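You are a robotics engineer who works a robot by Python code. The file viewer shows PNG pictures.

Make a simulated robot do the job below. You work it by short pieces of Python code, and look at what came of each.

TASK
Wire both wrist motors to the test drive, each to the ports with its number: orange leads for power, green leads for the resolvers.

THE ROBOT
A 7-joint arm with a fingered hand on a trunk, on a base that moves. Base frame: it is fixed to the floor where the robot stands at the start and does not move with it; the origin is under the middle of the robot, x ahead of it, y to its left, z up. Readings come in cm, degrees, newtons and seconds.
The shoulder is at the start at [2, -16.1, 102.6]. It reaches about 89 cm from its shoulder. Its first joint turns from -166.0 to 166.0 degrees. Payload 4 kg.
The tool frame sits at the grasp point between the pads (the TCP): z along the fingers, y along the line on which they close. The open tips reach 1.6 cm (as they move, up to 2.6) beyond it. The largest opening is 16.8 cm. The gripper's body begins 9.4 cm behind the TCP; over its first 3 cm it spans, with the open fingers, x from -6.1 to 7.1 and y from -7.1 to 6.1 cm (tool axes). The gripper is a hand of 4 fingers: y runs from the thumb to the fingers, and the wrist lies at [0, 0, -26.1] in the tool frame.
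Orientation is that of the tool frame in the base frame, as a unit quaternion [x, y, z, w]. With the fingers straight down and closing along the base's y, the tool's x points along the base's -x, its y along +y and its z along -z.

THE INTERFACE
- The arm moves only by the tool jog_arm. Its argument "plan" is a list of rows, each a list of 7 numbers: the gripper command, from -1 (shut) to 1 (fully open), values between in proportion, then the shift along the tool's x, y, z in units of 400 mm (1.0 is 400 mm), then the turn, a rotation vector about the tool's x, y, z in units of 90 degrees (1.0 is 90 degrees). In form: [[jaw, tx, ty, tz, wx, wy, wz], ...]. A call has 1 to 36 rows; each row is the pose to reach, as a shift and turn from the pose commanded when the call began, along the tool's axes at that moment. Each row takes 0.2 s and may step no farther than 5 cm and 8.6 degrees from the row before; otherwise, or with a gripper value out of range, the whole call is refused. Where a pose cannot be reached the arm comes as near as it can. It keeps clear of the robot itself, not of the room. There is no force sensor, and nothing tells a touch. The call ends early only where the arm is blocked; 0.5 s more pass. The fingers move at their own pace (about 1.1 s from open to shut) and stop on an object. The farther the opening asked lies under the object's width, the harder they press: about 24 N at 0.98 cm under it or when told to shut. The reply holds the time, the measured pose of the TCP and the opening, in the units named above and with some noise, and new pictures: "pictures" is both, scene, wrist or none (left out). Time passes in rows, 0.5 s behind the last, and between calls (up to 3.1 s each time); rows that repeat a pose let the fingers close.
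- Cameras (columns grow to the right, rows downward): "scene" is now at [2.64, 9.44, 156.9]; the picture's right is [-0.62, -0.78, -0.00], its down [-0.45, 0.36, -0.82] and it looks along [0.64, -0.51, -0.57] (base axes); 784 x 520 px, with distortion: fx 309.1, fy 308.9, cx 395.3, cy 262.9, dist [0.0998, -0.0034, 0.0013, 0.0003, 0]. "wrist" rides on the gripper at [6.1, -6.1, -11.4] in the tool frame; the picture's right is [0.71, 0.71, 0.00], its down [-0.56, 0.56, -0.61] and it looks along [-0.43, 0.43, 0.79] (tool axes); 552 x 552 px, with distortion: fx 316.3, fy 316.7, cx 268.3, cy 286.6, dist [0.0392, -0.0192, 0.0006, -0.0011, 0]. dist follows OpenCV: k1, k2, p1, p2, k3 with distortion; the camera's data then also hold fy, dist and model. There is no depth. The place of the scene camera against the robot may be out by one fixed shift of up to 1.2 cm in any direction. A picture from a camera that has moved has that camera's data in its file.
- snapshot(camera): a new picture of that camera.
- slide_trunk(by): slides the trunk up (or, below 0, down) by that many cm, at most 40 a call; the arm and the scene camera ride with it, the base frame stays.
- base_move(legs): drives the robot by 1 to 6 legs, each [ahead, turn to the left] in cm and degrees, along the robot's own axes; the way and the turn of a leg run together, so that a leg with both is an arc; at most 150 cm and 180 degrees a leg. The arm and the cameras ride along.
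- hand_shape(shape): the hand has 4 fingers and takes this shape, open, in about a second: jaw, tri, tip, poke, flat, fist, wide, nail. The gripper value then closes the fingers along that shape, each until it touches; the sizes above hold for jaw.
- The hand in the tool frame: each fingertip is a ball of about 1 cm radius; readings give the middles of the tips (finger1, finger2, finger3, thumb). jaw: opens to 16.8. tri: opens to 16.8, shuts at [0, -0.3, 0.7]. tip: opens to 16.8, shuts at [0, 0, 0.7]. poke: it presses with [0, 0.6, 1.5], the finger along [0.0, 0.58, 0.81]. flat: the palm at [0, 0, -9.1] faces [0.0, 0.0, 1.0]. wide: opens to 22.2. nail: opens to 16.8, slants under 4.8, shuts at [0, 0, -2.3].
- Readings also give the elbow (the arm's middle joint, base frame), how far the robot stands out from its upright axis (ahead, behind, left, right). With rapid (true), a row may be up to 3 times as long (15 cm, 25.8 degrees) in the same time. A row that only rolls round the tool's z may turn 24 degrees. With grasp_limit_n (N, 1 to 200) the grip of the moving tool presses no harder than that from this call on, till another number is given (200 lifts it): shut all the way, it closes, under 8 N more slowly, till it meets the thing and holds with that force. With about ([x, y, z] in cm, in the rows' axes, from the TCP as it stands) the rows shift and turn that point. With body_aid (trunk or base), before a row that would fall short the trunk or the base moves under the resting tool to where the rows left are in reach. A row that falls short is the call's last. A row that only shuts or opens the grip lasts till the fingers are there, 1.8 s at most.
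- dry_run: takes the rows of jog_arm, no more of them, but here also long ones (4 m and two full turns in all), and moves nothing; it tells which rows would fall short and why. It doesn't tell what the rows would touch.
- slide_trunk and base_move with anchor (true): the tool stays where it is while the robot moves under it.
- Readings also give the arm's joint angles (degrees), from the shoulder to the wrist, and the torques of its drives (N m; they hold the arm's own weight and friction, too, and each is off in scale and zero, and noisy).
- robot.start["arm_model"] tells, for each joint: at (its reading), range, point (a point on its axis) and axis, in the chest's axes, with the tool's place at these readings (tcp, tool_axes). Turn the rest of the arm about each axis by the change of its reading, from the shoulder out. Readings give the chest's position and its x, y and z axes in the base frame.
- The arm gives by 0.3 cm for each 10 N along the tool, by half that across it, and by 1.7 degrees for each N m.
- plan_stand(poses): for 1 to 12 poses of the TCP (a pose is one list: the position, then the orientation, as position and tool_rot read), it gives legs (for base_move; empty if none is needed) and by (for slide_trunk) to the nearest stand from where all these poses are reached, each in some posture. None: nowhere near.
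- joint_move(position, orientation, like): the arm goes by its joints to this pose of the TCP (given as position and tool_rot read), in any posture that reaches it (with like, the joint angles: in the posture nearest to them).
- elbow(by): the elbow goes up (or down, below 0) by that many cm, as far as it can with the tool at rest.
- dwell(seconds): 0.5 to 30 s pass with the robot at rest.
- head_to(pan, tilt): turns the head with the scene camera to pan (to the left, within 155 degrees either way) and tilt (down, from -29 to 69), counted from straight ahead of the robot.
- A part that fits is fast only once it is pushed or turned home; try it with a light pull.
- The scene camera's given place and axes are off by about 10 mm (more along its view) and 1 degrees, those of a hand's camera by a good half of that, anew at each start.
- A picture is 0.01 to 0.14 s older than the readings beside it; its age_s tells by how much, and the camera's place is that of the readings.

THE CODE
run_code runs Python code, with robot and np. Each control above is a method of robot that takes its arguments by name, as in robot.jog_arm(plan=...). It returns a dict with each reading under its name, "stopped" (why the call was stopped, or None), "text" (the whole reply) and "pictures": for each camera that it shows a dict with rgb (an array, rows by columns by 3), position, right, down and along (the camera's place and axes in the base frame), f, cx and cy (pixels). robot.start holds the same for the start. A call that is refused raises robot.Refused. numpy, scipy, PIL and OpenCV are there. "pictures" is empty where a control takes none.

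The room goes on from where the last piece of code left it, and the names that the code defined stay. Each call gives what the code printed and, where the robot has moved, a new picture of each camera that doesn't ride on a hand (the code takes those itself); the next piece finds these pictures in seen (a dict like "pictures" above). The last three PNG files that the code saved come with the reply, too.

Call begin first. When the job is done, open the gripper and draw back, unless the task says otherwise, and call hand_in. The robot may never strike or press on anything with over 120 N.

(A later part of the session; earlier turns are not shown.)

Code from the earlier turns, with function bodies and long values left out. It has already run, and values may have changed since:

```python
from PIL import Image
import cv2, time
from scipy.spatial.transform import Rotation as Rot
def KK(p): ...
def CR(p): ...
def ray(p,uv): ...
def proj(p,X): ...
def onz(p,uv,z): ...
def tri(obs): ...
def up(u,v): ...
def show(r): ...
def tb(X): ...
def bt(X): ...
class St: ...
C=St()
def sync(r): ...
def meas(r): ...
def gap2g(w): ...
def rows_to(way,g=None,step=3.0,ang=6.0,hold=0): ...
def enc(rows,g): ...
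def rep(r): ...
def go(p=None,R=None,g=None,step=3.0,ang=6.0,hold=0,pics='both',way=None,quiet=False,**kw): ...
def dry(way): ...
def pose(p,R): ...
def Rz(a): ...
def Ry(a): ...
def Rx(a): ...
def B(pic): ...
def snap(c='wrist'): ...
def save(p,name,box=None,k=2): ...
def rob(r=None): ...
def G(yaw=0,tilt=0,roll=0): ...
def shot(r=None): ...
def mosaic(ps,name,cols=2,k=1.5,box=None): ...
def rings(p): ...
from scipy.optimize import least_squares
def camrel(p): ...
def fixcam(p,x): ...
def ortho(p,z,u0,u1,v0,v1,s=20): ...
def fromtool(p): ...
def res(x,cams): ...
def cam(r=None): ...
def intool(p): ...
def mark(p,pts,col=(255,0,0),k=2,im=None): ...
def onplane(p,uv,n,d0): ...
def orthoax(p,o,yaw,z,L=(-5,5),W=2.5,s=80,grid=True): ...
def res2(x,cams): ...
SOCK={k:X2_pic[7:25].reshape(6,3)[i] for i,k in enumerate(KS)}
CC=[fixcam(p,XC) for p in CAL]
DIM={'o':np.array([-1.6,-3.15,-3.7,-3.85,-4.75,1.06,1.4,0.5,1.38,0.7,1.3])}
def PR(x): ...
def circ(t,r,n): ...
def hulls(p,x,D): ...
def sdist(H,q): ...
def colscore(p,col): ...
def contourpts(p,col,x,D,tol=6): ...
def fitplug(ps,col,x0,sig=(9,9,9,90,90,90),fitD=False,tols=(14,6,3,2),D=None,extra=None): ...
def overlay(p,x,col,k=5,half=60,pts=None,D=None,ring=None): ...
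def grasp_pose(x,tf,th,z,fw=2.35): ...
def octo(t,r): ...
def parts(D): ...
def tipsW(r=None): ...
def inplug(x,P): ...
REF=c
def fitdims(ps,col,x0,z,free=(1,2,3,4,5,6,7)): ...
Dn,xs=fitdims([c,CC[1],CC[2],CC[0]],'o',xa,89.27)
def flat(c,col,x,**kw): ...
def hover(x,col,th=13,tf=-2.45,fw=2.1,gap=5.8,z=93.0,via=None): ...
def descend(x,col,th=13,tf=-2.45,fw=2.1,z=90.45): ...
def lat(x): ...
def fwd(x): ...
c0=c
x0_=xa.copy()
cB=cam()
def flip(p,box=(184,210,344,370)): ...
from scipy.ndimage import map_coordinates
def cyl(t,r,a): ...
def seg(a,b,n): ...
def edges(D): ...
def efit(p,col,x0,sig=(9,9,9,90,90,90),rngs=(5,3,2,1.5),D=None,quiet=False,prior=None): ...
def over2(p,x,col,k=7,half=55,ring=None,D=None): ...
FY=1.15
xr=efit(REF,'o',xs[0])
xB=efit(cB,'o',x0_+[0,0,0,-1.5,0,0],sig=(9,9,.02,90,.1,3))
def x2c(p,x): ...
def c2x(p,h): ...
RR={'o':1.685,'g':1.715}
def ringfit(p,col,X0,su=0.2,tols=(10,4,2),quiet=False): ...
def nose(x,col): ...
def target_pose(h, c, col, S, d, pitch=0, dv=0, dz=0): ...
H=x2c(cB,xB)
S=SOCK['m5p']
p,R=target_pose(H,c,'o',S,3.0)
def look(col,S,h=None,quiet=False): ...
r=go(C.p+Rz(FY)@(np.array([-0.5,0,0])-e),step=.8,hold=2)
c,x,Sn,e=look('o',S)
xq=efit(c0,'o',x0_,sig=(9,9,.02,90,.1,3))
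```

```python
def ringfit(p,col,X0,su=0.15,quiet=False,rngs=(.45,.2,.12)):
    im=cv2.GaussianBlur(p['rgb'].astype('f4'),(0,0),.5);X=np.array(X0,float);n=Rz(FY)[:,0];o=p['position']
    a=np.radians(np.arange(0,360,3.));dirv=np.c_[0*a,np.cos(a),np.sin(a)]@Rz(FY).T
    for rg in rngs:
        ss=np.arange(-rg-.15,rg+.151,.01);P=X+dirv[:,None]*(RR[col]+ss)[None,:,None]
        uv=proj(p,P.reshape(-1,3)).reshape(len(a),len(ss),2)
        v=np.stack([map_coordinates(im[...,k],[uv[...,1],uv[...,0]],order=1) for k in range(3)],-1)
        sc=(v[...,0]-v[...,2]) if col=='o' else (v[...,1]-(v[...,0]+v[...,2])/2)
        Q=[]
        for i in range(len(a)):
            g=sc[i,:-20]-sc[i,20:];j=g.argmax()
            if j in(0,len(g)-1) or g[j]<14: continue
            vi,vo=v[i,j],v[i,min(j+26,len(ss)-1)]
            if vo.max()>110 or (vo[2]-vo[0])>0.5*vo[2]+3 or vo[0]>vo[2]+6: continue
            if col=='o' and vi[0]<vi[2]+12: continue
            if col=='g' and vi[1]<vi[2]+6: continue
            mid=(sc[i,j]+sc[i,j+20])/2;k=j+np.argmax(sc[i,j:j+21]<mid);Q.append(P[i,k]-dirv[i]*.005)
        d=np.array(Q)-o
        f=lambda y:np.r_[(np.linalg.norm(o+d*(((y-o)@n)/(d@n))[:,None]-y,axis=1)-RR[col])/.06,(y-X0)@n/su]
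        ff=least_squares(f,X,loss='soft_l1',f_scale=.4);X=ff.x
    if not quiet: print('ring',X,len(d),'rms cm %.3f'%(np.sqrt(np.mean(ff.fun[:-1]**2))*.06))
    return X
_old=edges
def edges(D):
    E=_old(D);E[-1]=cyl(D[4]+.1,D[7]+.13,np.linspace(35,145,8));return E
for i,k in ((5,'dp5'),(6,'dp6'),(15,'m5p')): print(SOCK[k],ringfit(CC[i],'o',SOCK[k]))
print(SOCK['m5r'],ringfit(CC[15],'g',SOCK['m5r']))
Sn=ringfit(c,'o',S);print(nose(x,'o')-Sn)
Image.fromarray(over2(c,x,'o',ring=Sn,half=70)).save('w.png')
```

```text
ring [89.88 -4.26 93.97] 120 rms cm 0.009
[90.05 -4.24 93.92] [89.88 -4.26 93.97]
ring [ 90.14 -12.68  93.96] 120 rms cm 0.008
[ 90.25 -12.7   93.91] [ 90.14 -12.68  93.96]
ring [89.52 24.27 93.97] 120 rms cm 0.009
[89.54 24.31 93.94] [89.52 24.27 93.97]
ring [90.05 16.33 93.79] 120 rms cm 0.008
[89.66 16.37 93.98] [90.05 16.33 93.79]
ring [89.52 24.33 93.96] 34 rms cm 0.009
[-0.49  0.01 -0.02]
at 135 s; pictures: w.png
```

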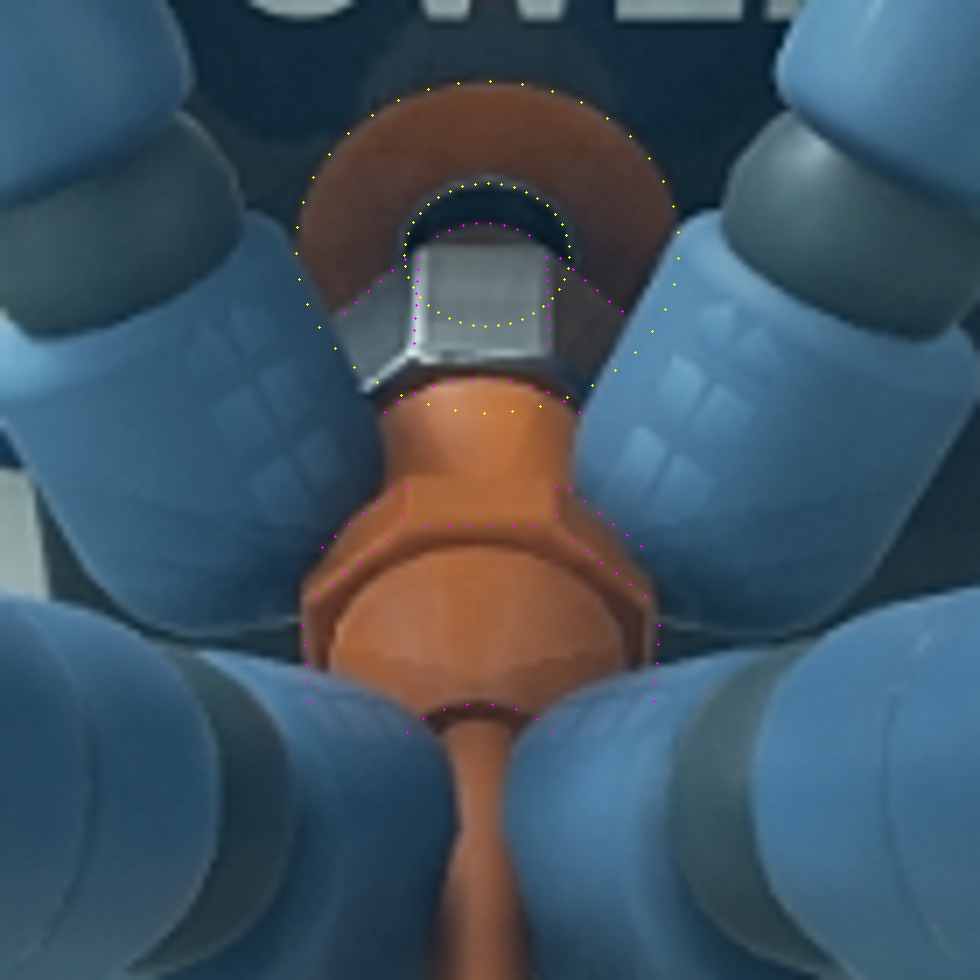

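```python
RR['g']=1.685
def wrench(r,base):
    # rough push force from the wrist pitch joint
    return -(r['joint torques'][5]-base[5])/0.255
def push(col,S,n,st=0.2,fmax=14,base=None,dmax=1.6):
    global LOG
    for i in range(n):
        r=go(C.p+Rz(FY)[:,0]*st,hold=1,quiet=True)
        c=cam();x=c2x(c,H);F=wrench(r,base);LOG.append(c)
        e=Rz(FY).T@(nose(x,col)-S)
        print('%2d cmd %.2f nose'%(i,C.p[0]),e,'pitch %.1f F %.1f'%(x[4],F),np.array(r['joint torques'])-base,np.round([r['fingertips'][0][0],r['fingertips'][1][1],r['fingertips'][2][0],r['fingertips'][3][1]],2))
        if F>fmax or e[0]>dmax: break
    return c,x
LOG=[];base=np.array(C.r['joint torques']);S=Sn
c,x=push('o',S,11,base=base)
Image.fromarray(over2(c,x,'o',ring=S,half=70)).save('w.png')
```

```text
0 cmd 84.16 nose [-0.4   0.13 -0.2 ] pitch -0.2 F 0.4 [-0.44  0.69 -0.07 -0.54 -0.01 -0.11 -0.02] [ 1.55  2.36 -2.33 -1.4 ]
 1 cmd 84.36 nose [-0.3  -0.02 -0.16] pitch -0.3 F 2.2 [-0.03  1.46 -0.1  -1.28  0.25 -0.55  0.01] [ 1.55  2.36 -2.33 -1.4 ]
 2 cmd 84.56 nose [-0.33 -0.01 -0.08] pitch -0.5 F 5.7 [ 0.88  2.71 -0.47 -2.09  0.79 -1.46  0.  ] [ 1.55  2.33 -2.33 -1.4 ]
 3 cmd 84.76 nose [-0.37  0.07 -0.15] pitch -0.7 F 8.9 [ 1.27  3.82 -1.38 -3.81  1.12 -2.27 -0.04] [ 1.55  2.33 -2.33 -1.5 ]
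 4 cmd 84.96 nose [-0.36  0.08 -0.17] pitch -0.8 F 11.5 [ 1.83  4.09 -1.79 -4.11  1.47 -2.92 -0.04] [ 1.55  2.33 -2.33 -1.47]
 5 cmd 85.16 nose [-0.25  0.03 -0.18] pitch -0.8 F 14.2 [ 2.44  5.52 -2.08 -5.38  1.86 -3.63 -0.05] [ 1.55  2.33 -2.33 -1.47]
at 138 s; pictures: scene, w.png
```

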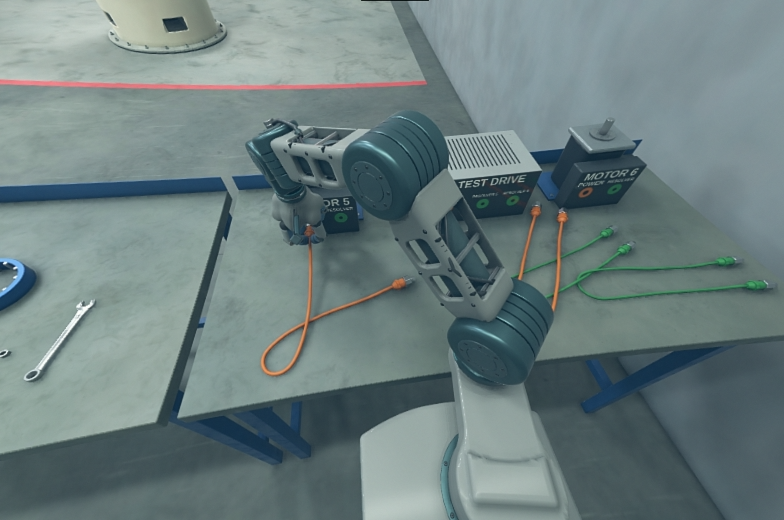

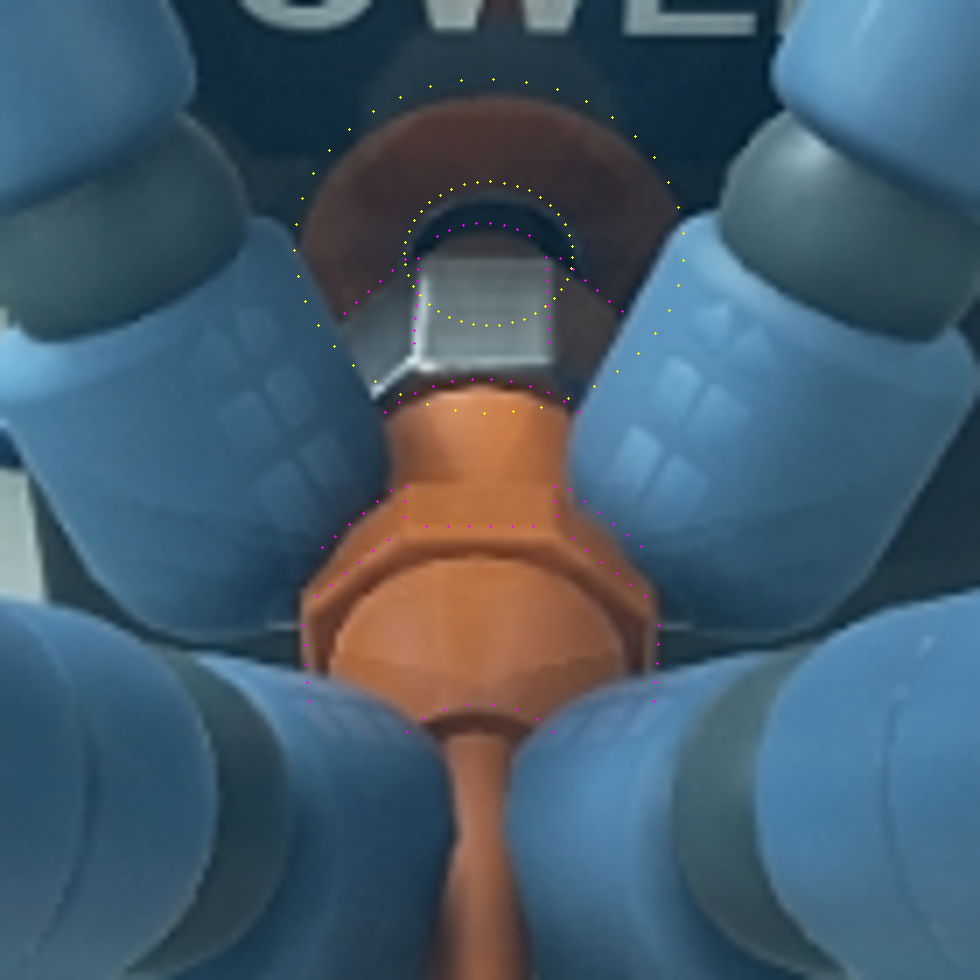

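```python
r=go(C.p-Rz(FY)[:,0]*1.5,step=.5,hold=2)
c=cam();x=c2x(c,H);xn=efit(c,'o',x,sig=(.05,.05,.05,2,1,3));print(x)
for cc in LOG[:3]:
    xx=efit(cc,'o',c2x(cc,H),sig=(.05,.05,.05,2,1,3),quiet=True);SS=ringfit(cc,'o',S,quiet=True);print(nose(xx,'o')-SS,SS)
H0=H;H=x2c(c,xn);H=(H[0]*1.024,H[1])
c,x,Sn,e=look('o',S)
r=go(C.p+Rz(FY)@(np.array([-0.3,0,0])-e),step=.8,hold=2)
c,x,Sn,e=look('o',S)
Image.fromarray(over2(c,x,'o',ring=Sn,half=70)).save('w.png')
```

```text
t 139 p [83.64 24.21 94.63] err [-0.02  0.   -0.14] aerr [-0.02  0.02 -0.13] gap 1.83 J [8, -56, 34, 84, 15, 52, -12] 
efit [87.51 24.27 93.91  0.8   0.49 -0.63] 82 rms 0.40
[87.52 24.26 93.92  1.02 -0.19 -1.28]
[-0.39 -0.01 -0.06] [89.51 24.46 93.83]
[-0.31  0.01 -0.08] [89.52 24.3  93.84]
[-0.35  0.02 -0.06] [89.52 24.3  93.91]
nose-port [-0.35  0.   -0.22] yaw/pitch [0.8  0.49] tips [ 1.55  2.33 -2.33 -1.47] tq [-0.28, -0.26, -18.14, -6.52, 0.39, -0.24, 0.03]
t 139 p [83.82 24.2  94.86] err [ 0.1  -0.01 -0.13] aerr [-0.04  0.02  0.02] gap 1.83 J [8, -56, 34, 83, 15, 52, -12] 
nose-port [-0.36  0.05  0.  ] yaw/pitch [0.87 0.54] tips [ 1.55  2.33 -2.33 -1.47] tq [-0.34, -0.26, -17.72, -6.47, 0.34, -0.29, 0.03]
at 139 s; pictures: scene, w.png
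```

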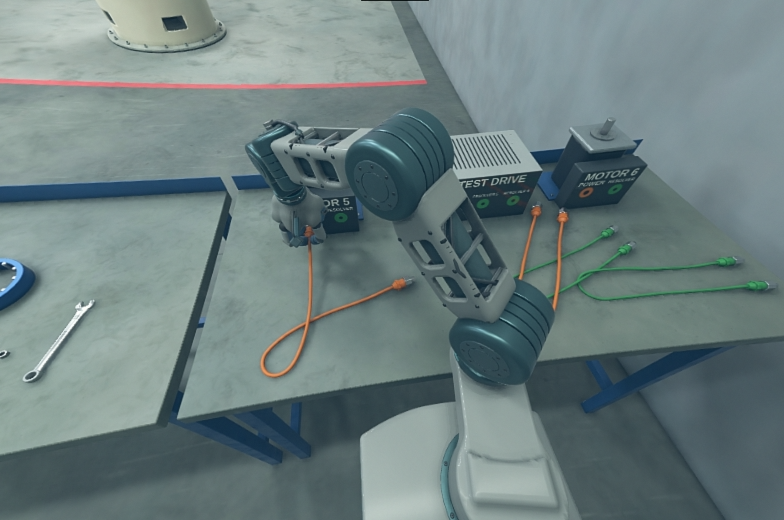

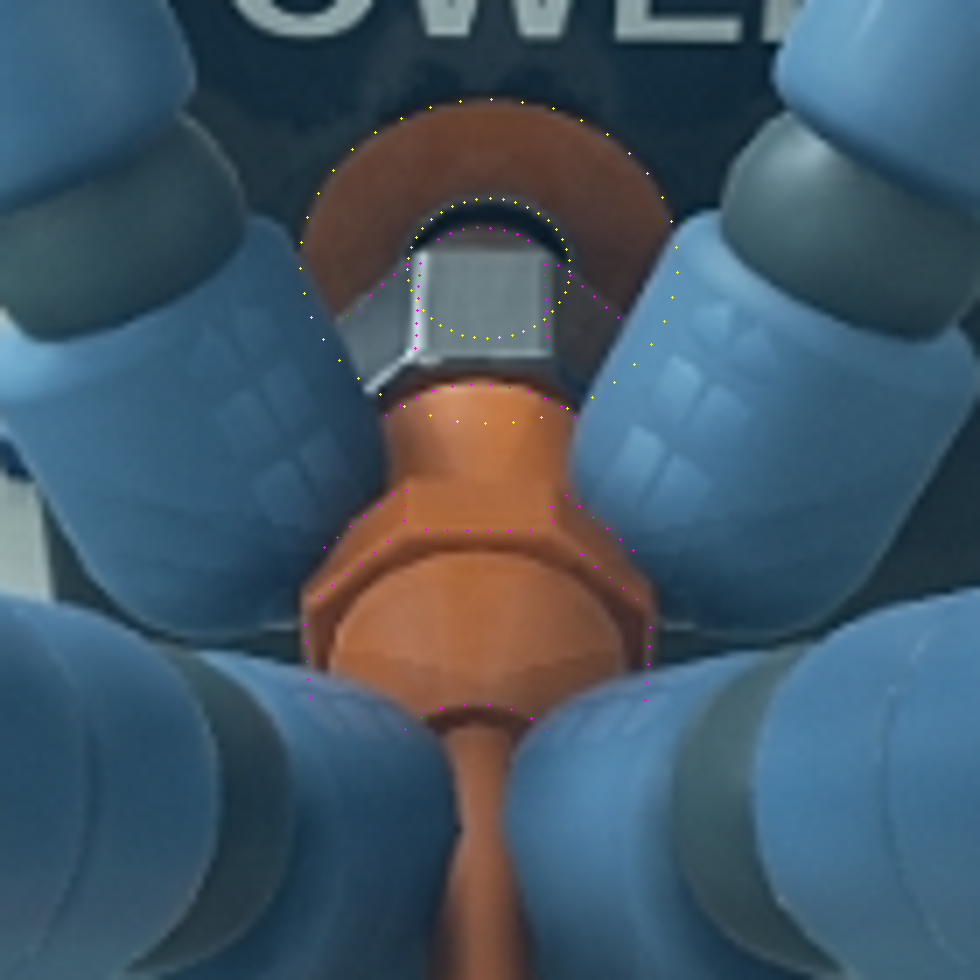

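```python
def tips4(r=None):
    t=(r or C.r)['fingertips'];return np.round([t[0][0],t[1][1],t[2][0],t[3][1]],2)
def push(col,S,n,st=0.2,fmax=8,base=None,dmax=1.6,servo=True,e0=None):
    e=np.zeros(3) if e0 is None else e0
    for i in range(n):
        d=np.array([st,0,0])
        if servo: d[1:]=-np.clip(e[1:],-.2,.2)*0.7
        r=go(C.p+Rz(FY)@d,hold=1,quiet=True)
        c=cam();x=c2x(c,H);F=wrench(r,base);LOG.append(c)
        try: Sn=ringfit(c,col,S,quiet=True,su=.08)
        except Exception: Sn=S
        e=Rz(FY).T@(nose(x,col)-Sn)
        print('%2d cmd'%i,C.p,'nose',e,'pitch %.1f F %.1f'%(x[4],F),np.array(r['joint torques'])-base,tips4())
        if e[0]>0.25: servo=False
        if F>fmax or e[0]>dmax: break
    return c,x,Sn
LOG=[];base=np.array(C.r['joint torques'])
c,x,Sn=push('o',S,11,base=base,e0=e)
Image.fromarray(over2(c,x,'o',ring=Sn,half=70)).save('w.png')
```

```text
0 cmd [83.91 24.18 94.99] nose [-0.22 -0.09  0.02] pitch 0.6 F -0.4 [-0.55  0.12 -0.01 -0.35 -0.1   0.09 -0.05] [ 1.55  2.33 -2.33 -1.47]
 1 cmd [84.11 24.25 94.98] nose [ 0.13  0.05 -0.08] pitch 0.5 F 0.2 [-0.1   0.35 -0.29 -0.38  0.04 -0.06 -0.01] [ 1.55  2.33 -2.33 -1.47]
 2 cmd [84.31 24.21 95.03] nose [ 0.21 -0.04 -0.  ] pitch 0.5 F 0.0 [ 0.    0.88 -0.39 -0.86  0.16 -0.01 -0.01] [ 1.55  2.33 -2.33 -1.47]
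 3 cmd [84.51 24.24 95.03] nose [0.42 0.82 1.37] pitch 0.3 F 2.1 [ 0.12  0.94 -1.31 -1.52  0.41 -0.54 -0.04] [ 1.55  2.33 -2.33 -1.47]
 4 cmd [84.71 24.25 95.03] nose [0.52 0.83 1.36] pitch 0.3 F 4.0 [ 0.54  1.38 -1.54 -1.92  0.6  -1.03 -0.04] [ 1.55  2.33 -2.33 -1.47]
 5 cmd [84.91 24.25 95.03] nose [0.69 0.78 0.74] pitch 0.3 F 3.5 [ 0.41  1.03 -1.66 -1.68  0.41 -0.9  -0.07] [ 1.55  2.33 -2.33 -1.47]
 6 cmd [85.11 24.26 95.03] nose [ 0.7   0.19 -0.22] pitch 0.3 F 5.0 [ 1.69  2.17 -1.97 -2.32  0.69 -1.28 -0.08] [ 1.55  2.33 -2.33 -1.47]
 7 cmd [85.31 24.26 95.03] nose [0.9  0.87 1.22] pitch 0.2 F 6.9 [ 1.16  2.48 -2.12 -3.07  0.91 -1.75 -0.07] [ 1.55  2.33 -2.33 -1.47]
 8 cmd [85.51 24.26 95.03] nose [0.86 0.85 0.85] pitch 0.1 F 9.5 [ 1.6   3.14 -2.52 -3.82  1.16 -2.43 -0.09] [ 1.55  2.33 -2.33 -1.47]
at 144 s; pictures: scene, w.png
```

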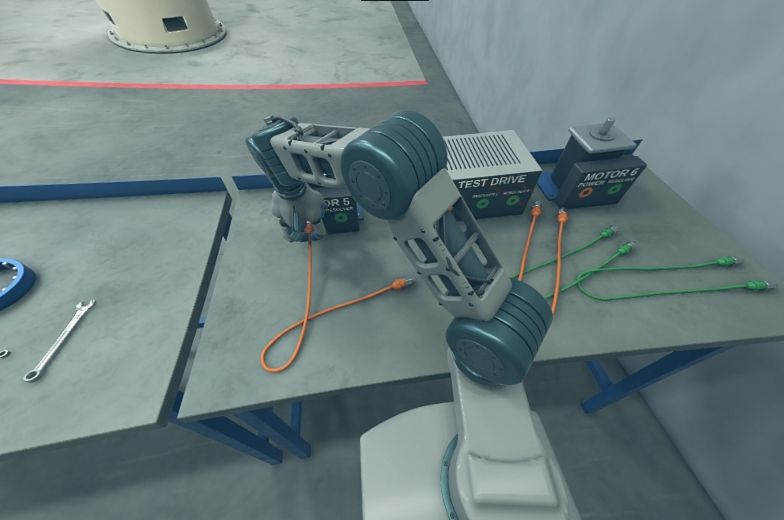

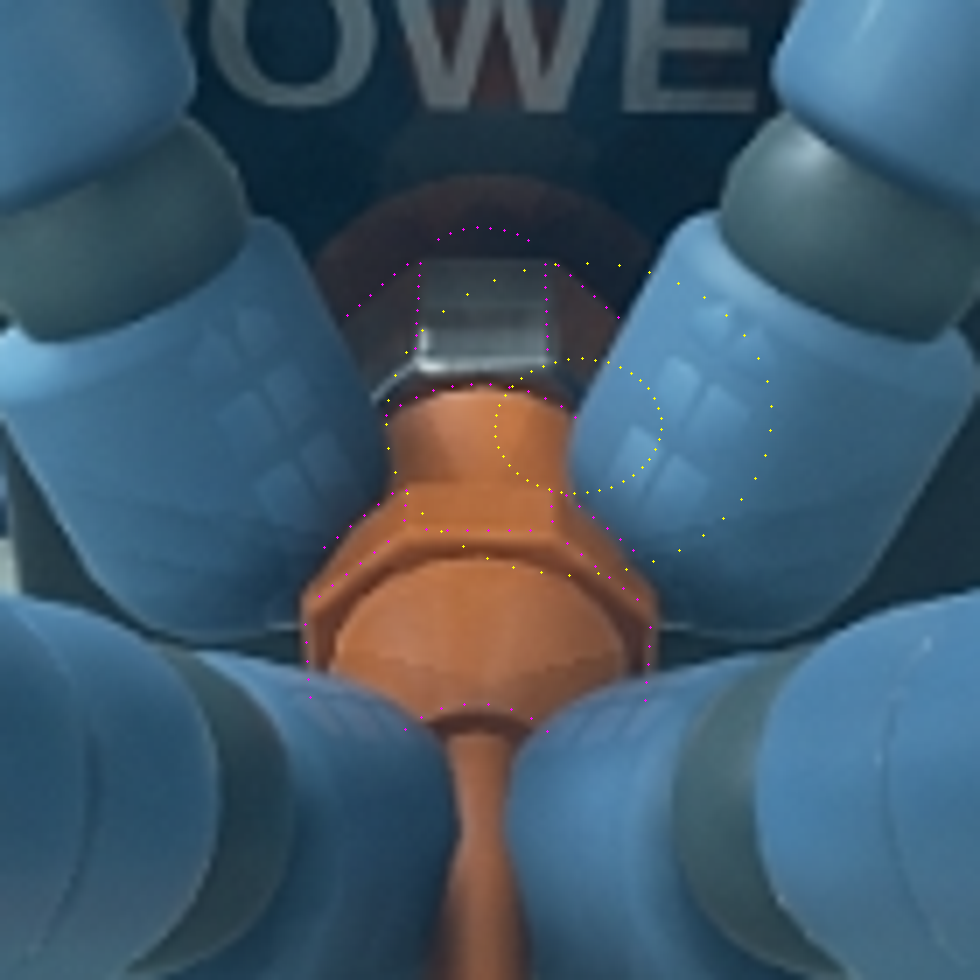

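```python
def push2(col,S,n,st=0.2,fmax=20,base=None,dmax=1.8):
    for i in range(n):
        r=go(C.p+Rz(FY)[:,0]*st,hold=1,quiet=True)
        c=cam();x=c2x(c,H);F=wrench(r,base);LOG.append(c)
        e=Rz(FY).T@(nose(x,col)-S)
        print('%2d cmd'%i,C.p,'nose',e,'pitch %.1f F %.1f'%(x[4],F),np.array(r['joint torques'])-base,tips4())
        if F>fmax or e[0]>dmax: break
    return c,x
c,x=push2('o',S,7,base=base,fmax=19)
mosaic([flip(p,(204,220,324,370)) for p in LOG[-6:]],'w.png',cols=3,k=5)
```

```text
0 cmd [85.71 24.27 95.03] nose [ 0.96 -0.   -0.06] pitch -0.1 F 12.0 [ 2.15  3.26 -2.71 -4.19  1.34 -3.05 -0.05] [ 1.55  2.33 -2.33 -1.47]
 1 cmd [85.91 24.27 95.03] nose [ 1.22 -0.08 -0.07] pitch 0.1 F 10.7 [ 2.4   2.89 -3.15 -3.95  1.22 -2.73 -0.16] [ 1.55  2.33 -2.33 -1.47]
 2 cmd [86.11 24.28 95.03] nose [ 1.22 -0.04 -0.07] pitch 0.3 F 12.7 [ 2.58  3.95 -4.14 -5.13  1.5  -3.25 -0.32] [ 1.55  2.33 -2.33 -1.47]
 3 cmd [86.31 24.28 95.03] nose [ 1.38  0.03 -0.07] pitch 0.5 F 16.6 [ 2.95  4.23 -4.72 -6.51  1.48 -4.23 -0.56] [ 1.55  2.33 -2.23 -1.47]
 4 cmd [86.51 24.28 95.03] nose [ 1.3  -0.02 -0.09] pitch 0.7 F 18.2 [ 3.71  5.23 -4.94 -6.79  1.98 -4.65 -0.55] [ 1.55  2.33 -2.23 -1.47]
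 5 cmd [86.71 24.29 95.03] nose [ 1.32 -0.02 -0.09] pitch 0.7 F 21.9 [ 4.28  5.92 -5.67 -8.45  2.17 -5.58 -0.6 ] [ 1.55  2.33 -2.23 -1.47]
at 147 s; pictures: scene, w.png
```

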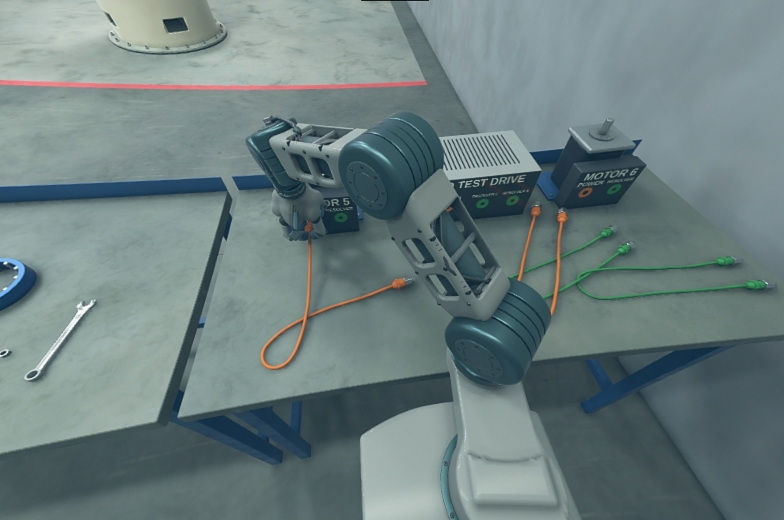

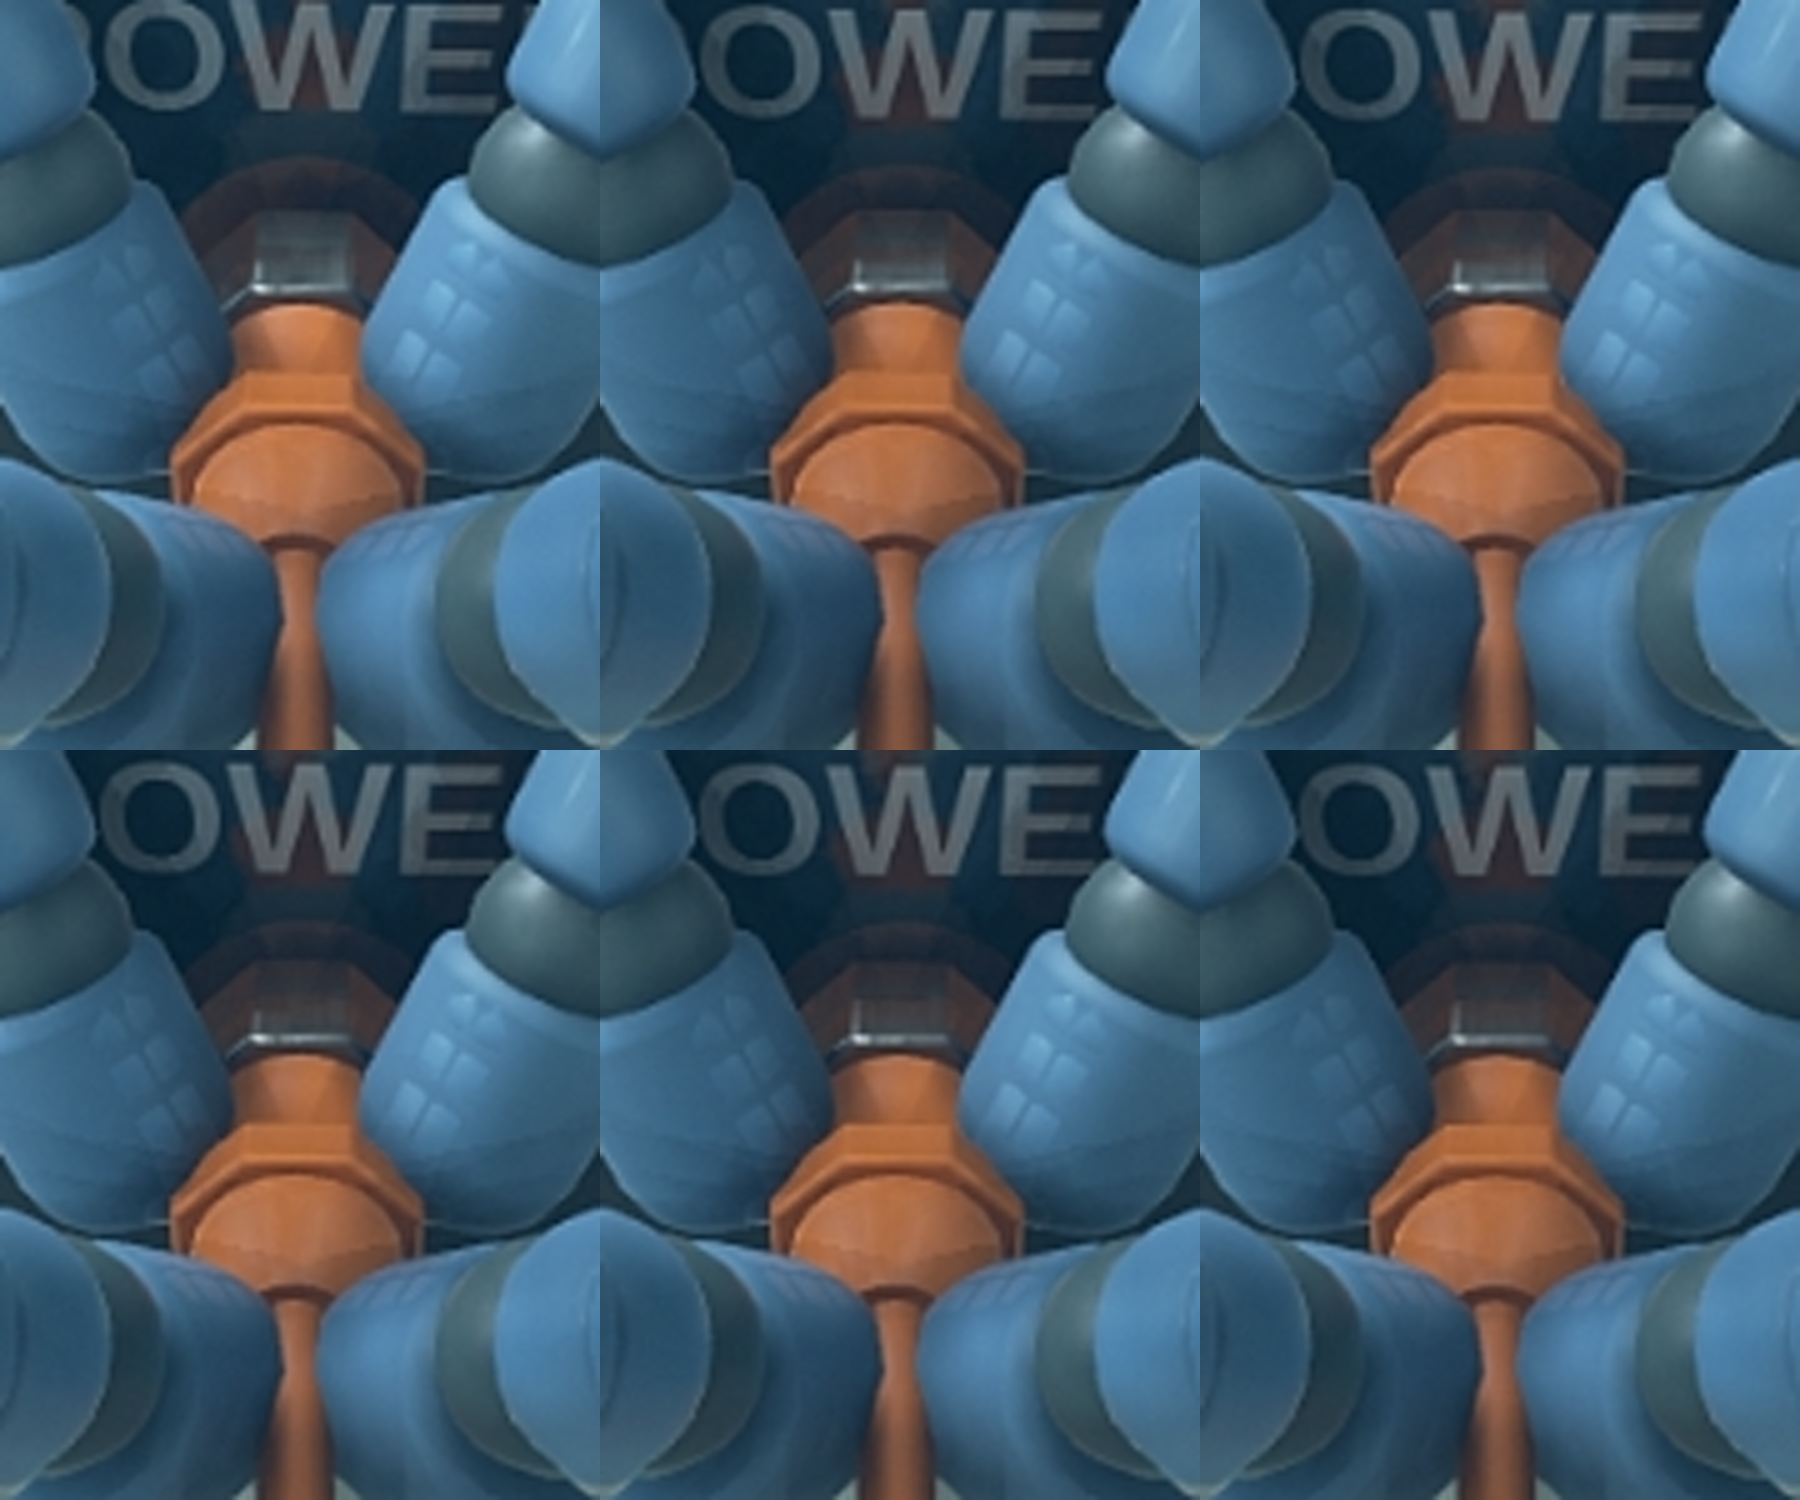

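```python
def pull(col,S,base,fp=-3.5,st=0.2,n=16):
    for i in range(n):
        r=go(C.p-Rz(FY)[:,0]*st,hold=1,quiet=True)
        c=cam();x=c2x(c,H);F=wrench(r,base);LOG.append(c)
        e=Rz(FY).T@(nose(x,col)-S)
        print('%2d cmd'%i,C.p,'nose',e,'pitch %.1f F %.1f'%(x[4],F),np.array(r['joint torques'])-base,tips4())
        if F<fp or e[0]<0.8: break
    return c,x
r=go(C.p-Rz(FY)[:,0]*0.8,step=.3,quiet=True)
c,x=pull('o',S,base)
mosaic([flip(p,(204,220,324,370)) for p in LOG[-3:]],'w.png',cols=3,k=5)
```

```text
0 cmd [85.71 24.27 95.03] nose [1.31 0.05 0.07] pitch 0.7 F 6.4 [ 1.91  1.67 -3.28 -2.78  0.8  -1.62 -0.19] [ 1.55  2.33 -2.32 -1.47]
 1 cmd [85.51 24.26 95.03] nose [1.29 0.05 0.07] pitch 0.7 F 3.1 [ 1.03  0.7  -2.35 -1.45  0.34 -0.78 -0.13] [ 1.55  2.33 -2.32 -1.47]
 2 cmd [85.31 24.26 95.03] nose [ 1.28 -0.03 -0.03] pitch 0.7 F -0.9 [-0.16 -0.09 -1.19 -0.86 -0.28  0.24 -0.15] [ 1.55  2.33 -2.32 -1.47]
 3 cmd [85.11 24.26 95.03] nose [ 1.27 -0.03 -0.02] pitch 0.7 F -2.8 [-0.94 -0.95 -0.71 -0.15 -0.68  0.72 -0.12] [ 1.55  2.33 -2.32 -1.47]
 4 cmd [84.91 24.25 95.03] nose [ 1.23 -0.06  0.02] pitch 0.8 F -6.3 [-1.95 -2.06 -0.46  1.25 -0.96  1.6  -0.03] [ 1.55  2.33 -2.28 -1.47]
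at 151 s; pictures: scene, w.png
```

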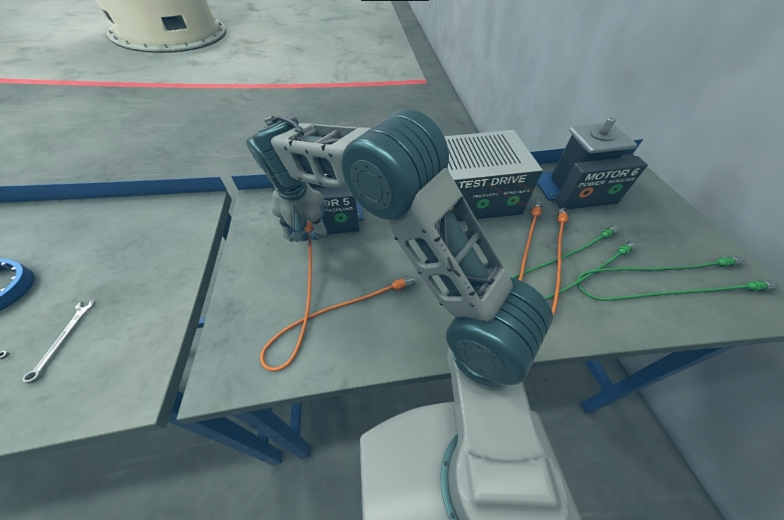

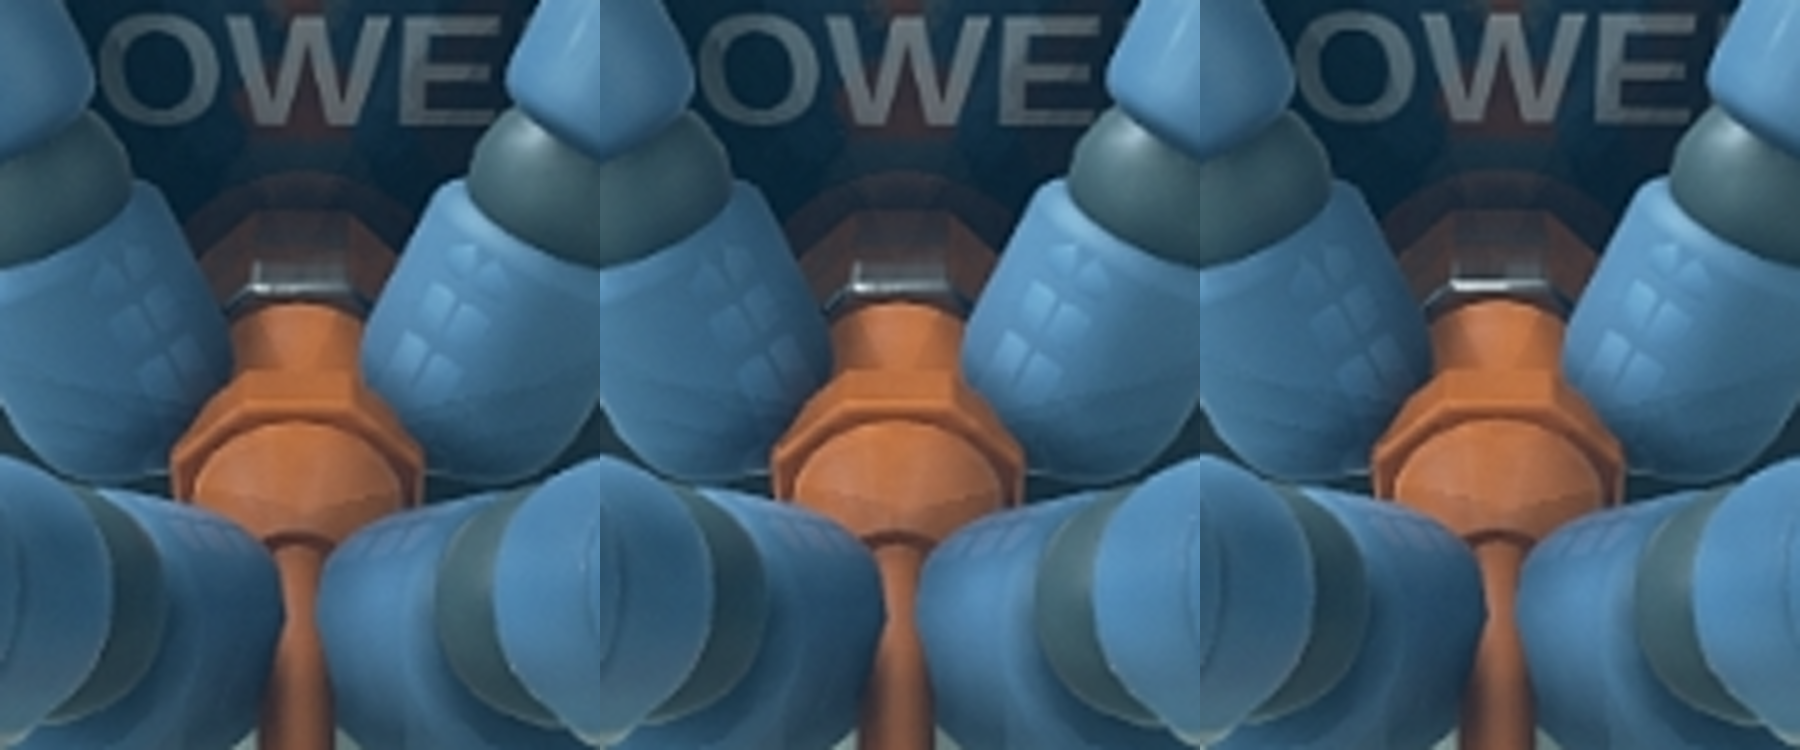

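```python
A=Rz(FY)[:,0]
r=go(C.p+A*1.1,step=.3,hold=1,pics='none');print(wrench(r,base))
r=go(C.p-A*0.7,step=.3,hold=1,pics='none');print(wrench(r,base))
def release():
    r=go(C.p-A*0.3,g=gap2g(5.3),step=.15,hold=3);print(tips4(),wrench(r,base));c=cam()
    r=go(way=[(C.p-A*0.6+[0,0,1.5],C.R),(C.p-A*1.5+[0,0,4.5],C.R)],step=.8,hold=1);return c,cam()
ca,cb=release()
r=go([80,17,101],G(25,5),g=gap2g(10),hold=2);cc=cam()
mosaic([flip(ca,(144,160,384,400)),flip(cb,(144,160,384,400)),flip(cc,(144,160,384,400))],'w.png',cols=3,k=2.6)
```

```text
t 152 p [85.35 24.25 94.89] err [-0.66 -0.02 -0.14] aerr [-0.02 -0.09 -0.39] gap 1.79 J [7, -52, 37, 80, 15, 53, -14] 
10.588235294117647
t 153 p [85.32 24.27 94.9 ] err [ 0.01  0.01 -0.13] aerr [ 0.07 -0.22 -0.38] gap 1.79 J [7, -52, 36, 80, 15, 53, -14] 
1.2156862745098038
t 154 p [84.86 24.43 94.84] err [-0.15  0.17 -0.19] aerr [-0.07 -0.2  -0.14] gap 5.49 J [7, -53, 36, 81, 15, 53, -14] 
[ 3.69  3.63 -3.59 -3.59] 2.1176470588235294
t 156 p [83.52 24.29 99.46] err [ 0.01  0.07 -0.07] aerr [-0.04  0.02  0.02] gap 5.43 J [6, -53, 30, 81, 18, 59, -16] 
t 157 p [ 80.03  17.04 100.89] err [ 0.03  0.04 -0.11] aerr [-0.18 -0.22  0.12] gap 9.94 J [16, -55, 22, 89, 4, 64, -34]
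at 157 s; pictures: scene, w.png
```

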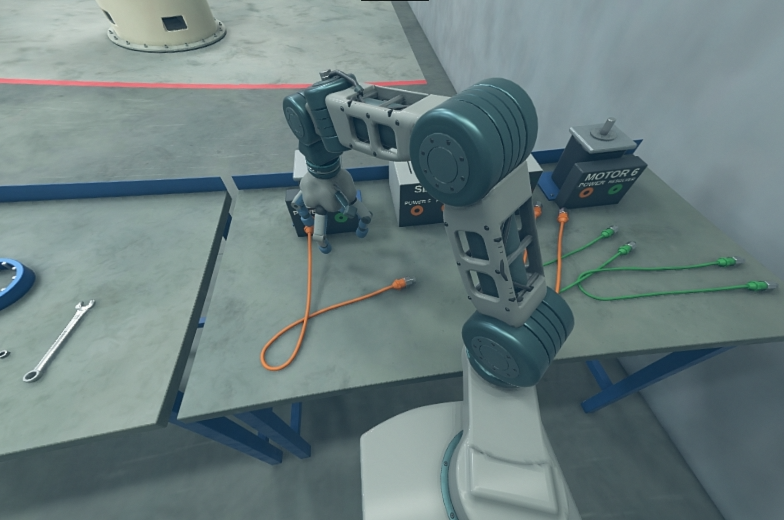

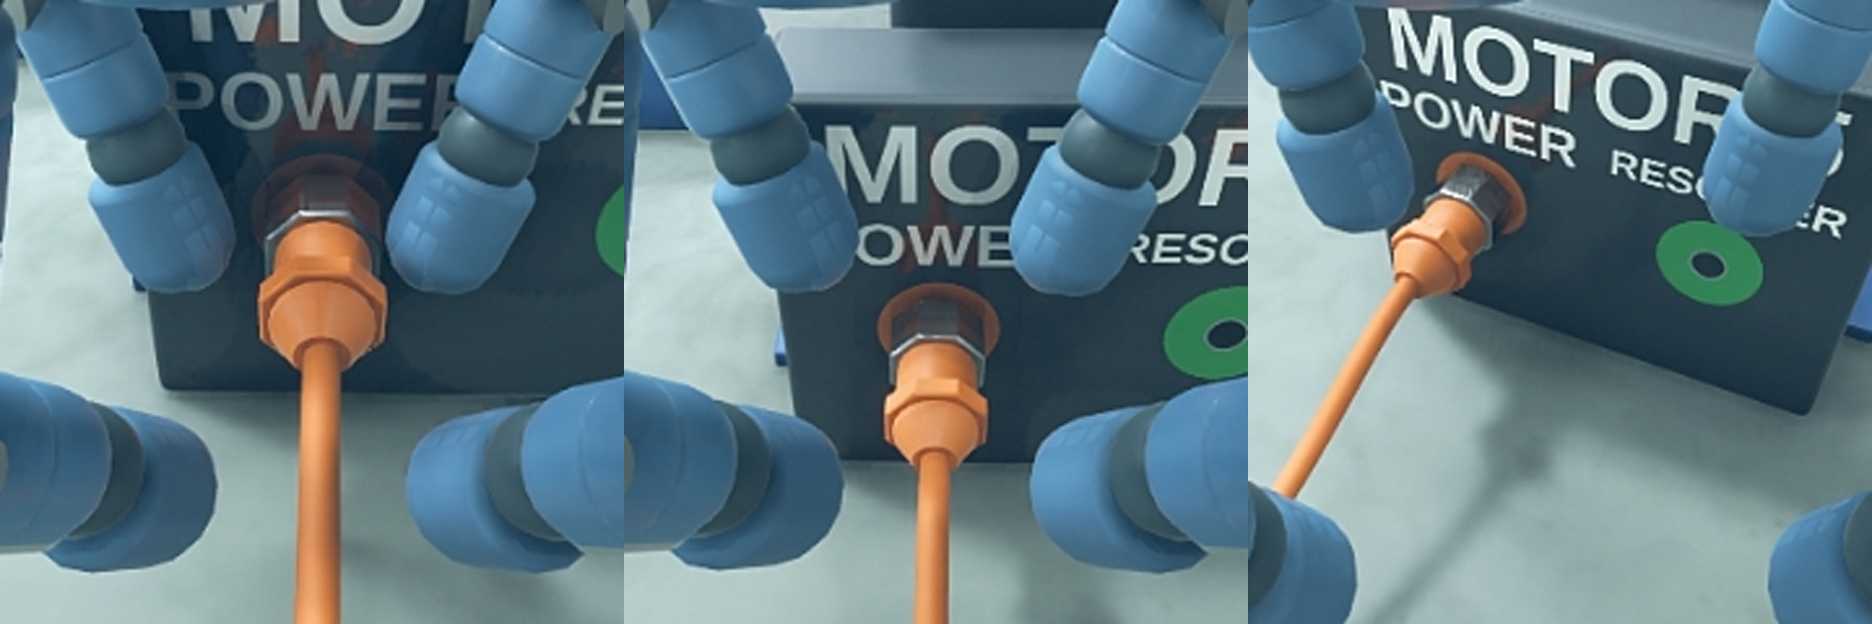

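```python
r=go(way=[([79,16,103],G(60,0)),([82.5,17,103],G(85,0))],g=gap2g(7),hold=2);cs=cam()
xh=np.r_[S,FY,0,0]
Sn=ringfit(cs,'o',S);xx=fitplug([cs],'o',np.r_[Sn,FY,0,0],sig=(9,.02,.02,2,2,5),tols=(3,2,1.5));print(xx[:3]-Sn)
im=overlay(cs,np.r_[Sn,FY,0,0],'o',k=8,half=50,ring=Sn)
uv=proj(cs,Sn+[-1.5,0,0]).astype(int)
mosaic([im,cv2.resize(flip(cs,(uv[0]-50,uv[1]-50,uv[0]+50,uv[1]+50)),None,fx=8,fy=8,interpolation=cv2.INTER_CUBIC)],'w.png',k=1)
```

```text
t 160 p [ 82.43  17.15 102.75] err [-0.07  0.15 -0.25] aerr [-0.15 -0.21  0.18] gap 6.97 J [15, -51, 30, 72, 1, 78, -95] 
ring [89.53 24.12 94.19] 46 rms cm 0.046
fit [89.55 24.12 94.19 -0.37  0.75 -4.46] n [80] rms px 0.63 
[0.02 0.   0.  ]
at 160 s; pictures: scene, w.png
```

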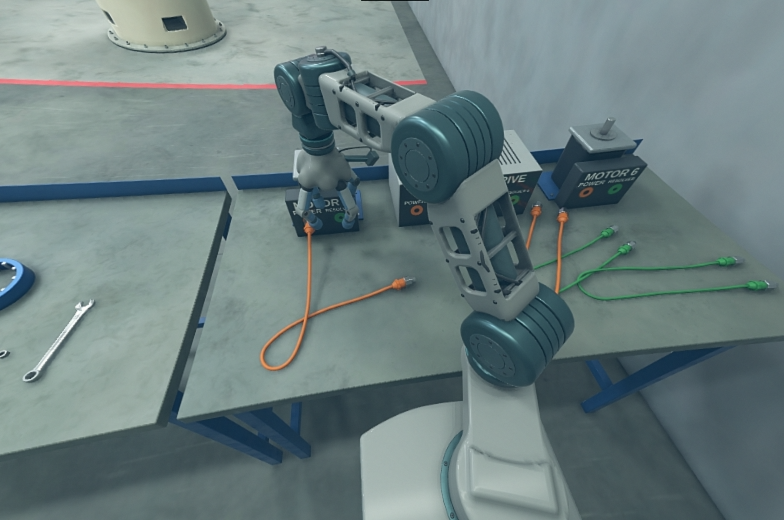

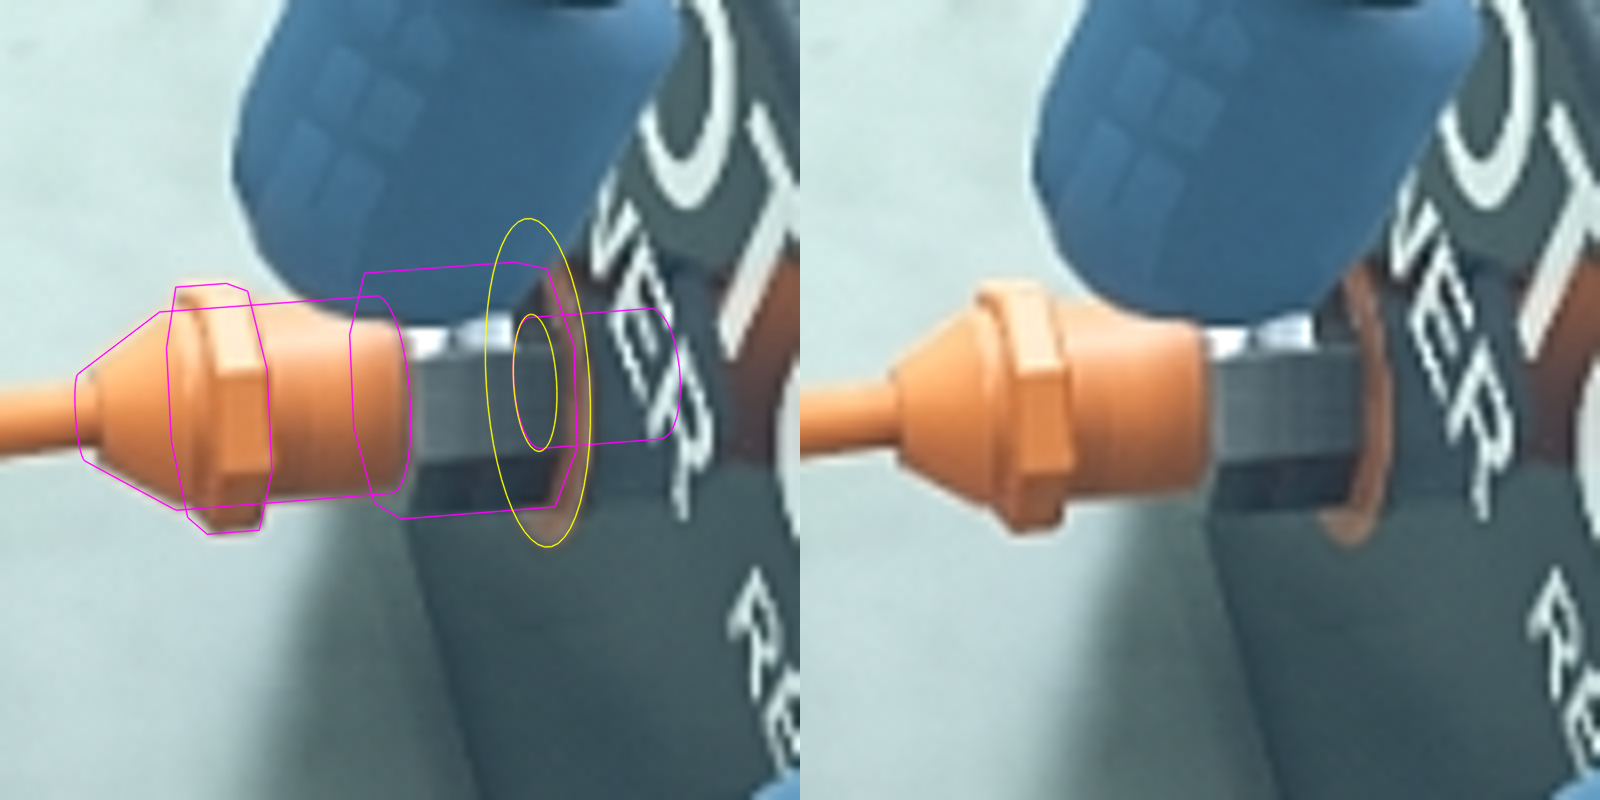

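```python
print('TCP in plug frame at good grip',inplug(xB,cB['tp']),inplug(xB,cB['tp']+np.array([[1.55,0.04,0.63],[-0.03,2.36,0.64],[-2.32,-0.02,0.52],[-0.03,-1.4,0.62]])@cB['tR'].T))
x1=np.r_[71.0,0.3,89.27,-74,0,0]
p,R=grasp_pose(x1,-2.35,13,96,1.85)
r=go(way=[([77,14,104],G(40,5)),([72,8,102],G(-30,10)),(p,R)],g=gap2g(5.8),hold=2)
c=cam();x1=flat(c,'o',x1,tols=(25,14,6,3,2))
Image.fromarray(overlay(c,x1,'o',half=90)).save('w.png')
```

```text
TCP in plug frame at good grip [-3.86 -0.    0.76] [[-4.77  1.11 -0.09]
 [-2.09  1.67  0.52]
 [-2.13 -1.63  0.62]
 [-4.64 -1.02 -0.07]]
t 167 p [69.79  4.33 96.02] err [-0.05 -0.    0.02] aerr [-0.19  0.08 -0.18] gap 5.7 J [21, -69, 7, 121, 21, 57, 60] 
fit [ 70.52   0.64  89.27 -74.56   0.     0.  ] n [129] rms px 0.23
at 167 s; pictures: scene, w.png
```

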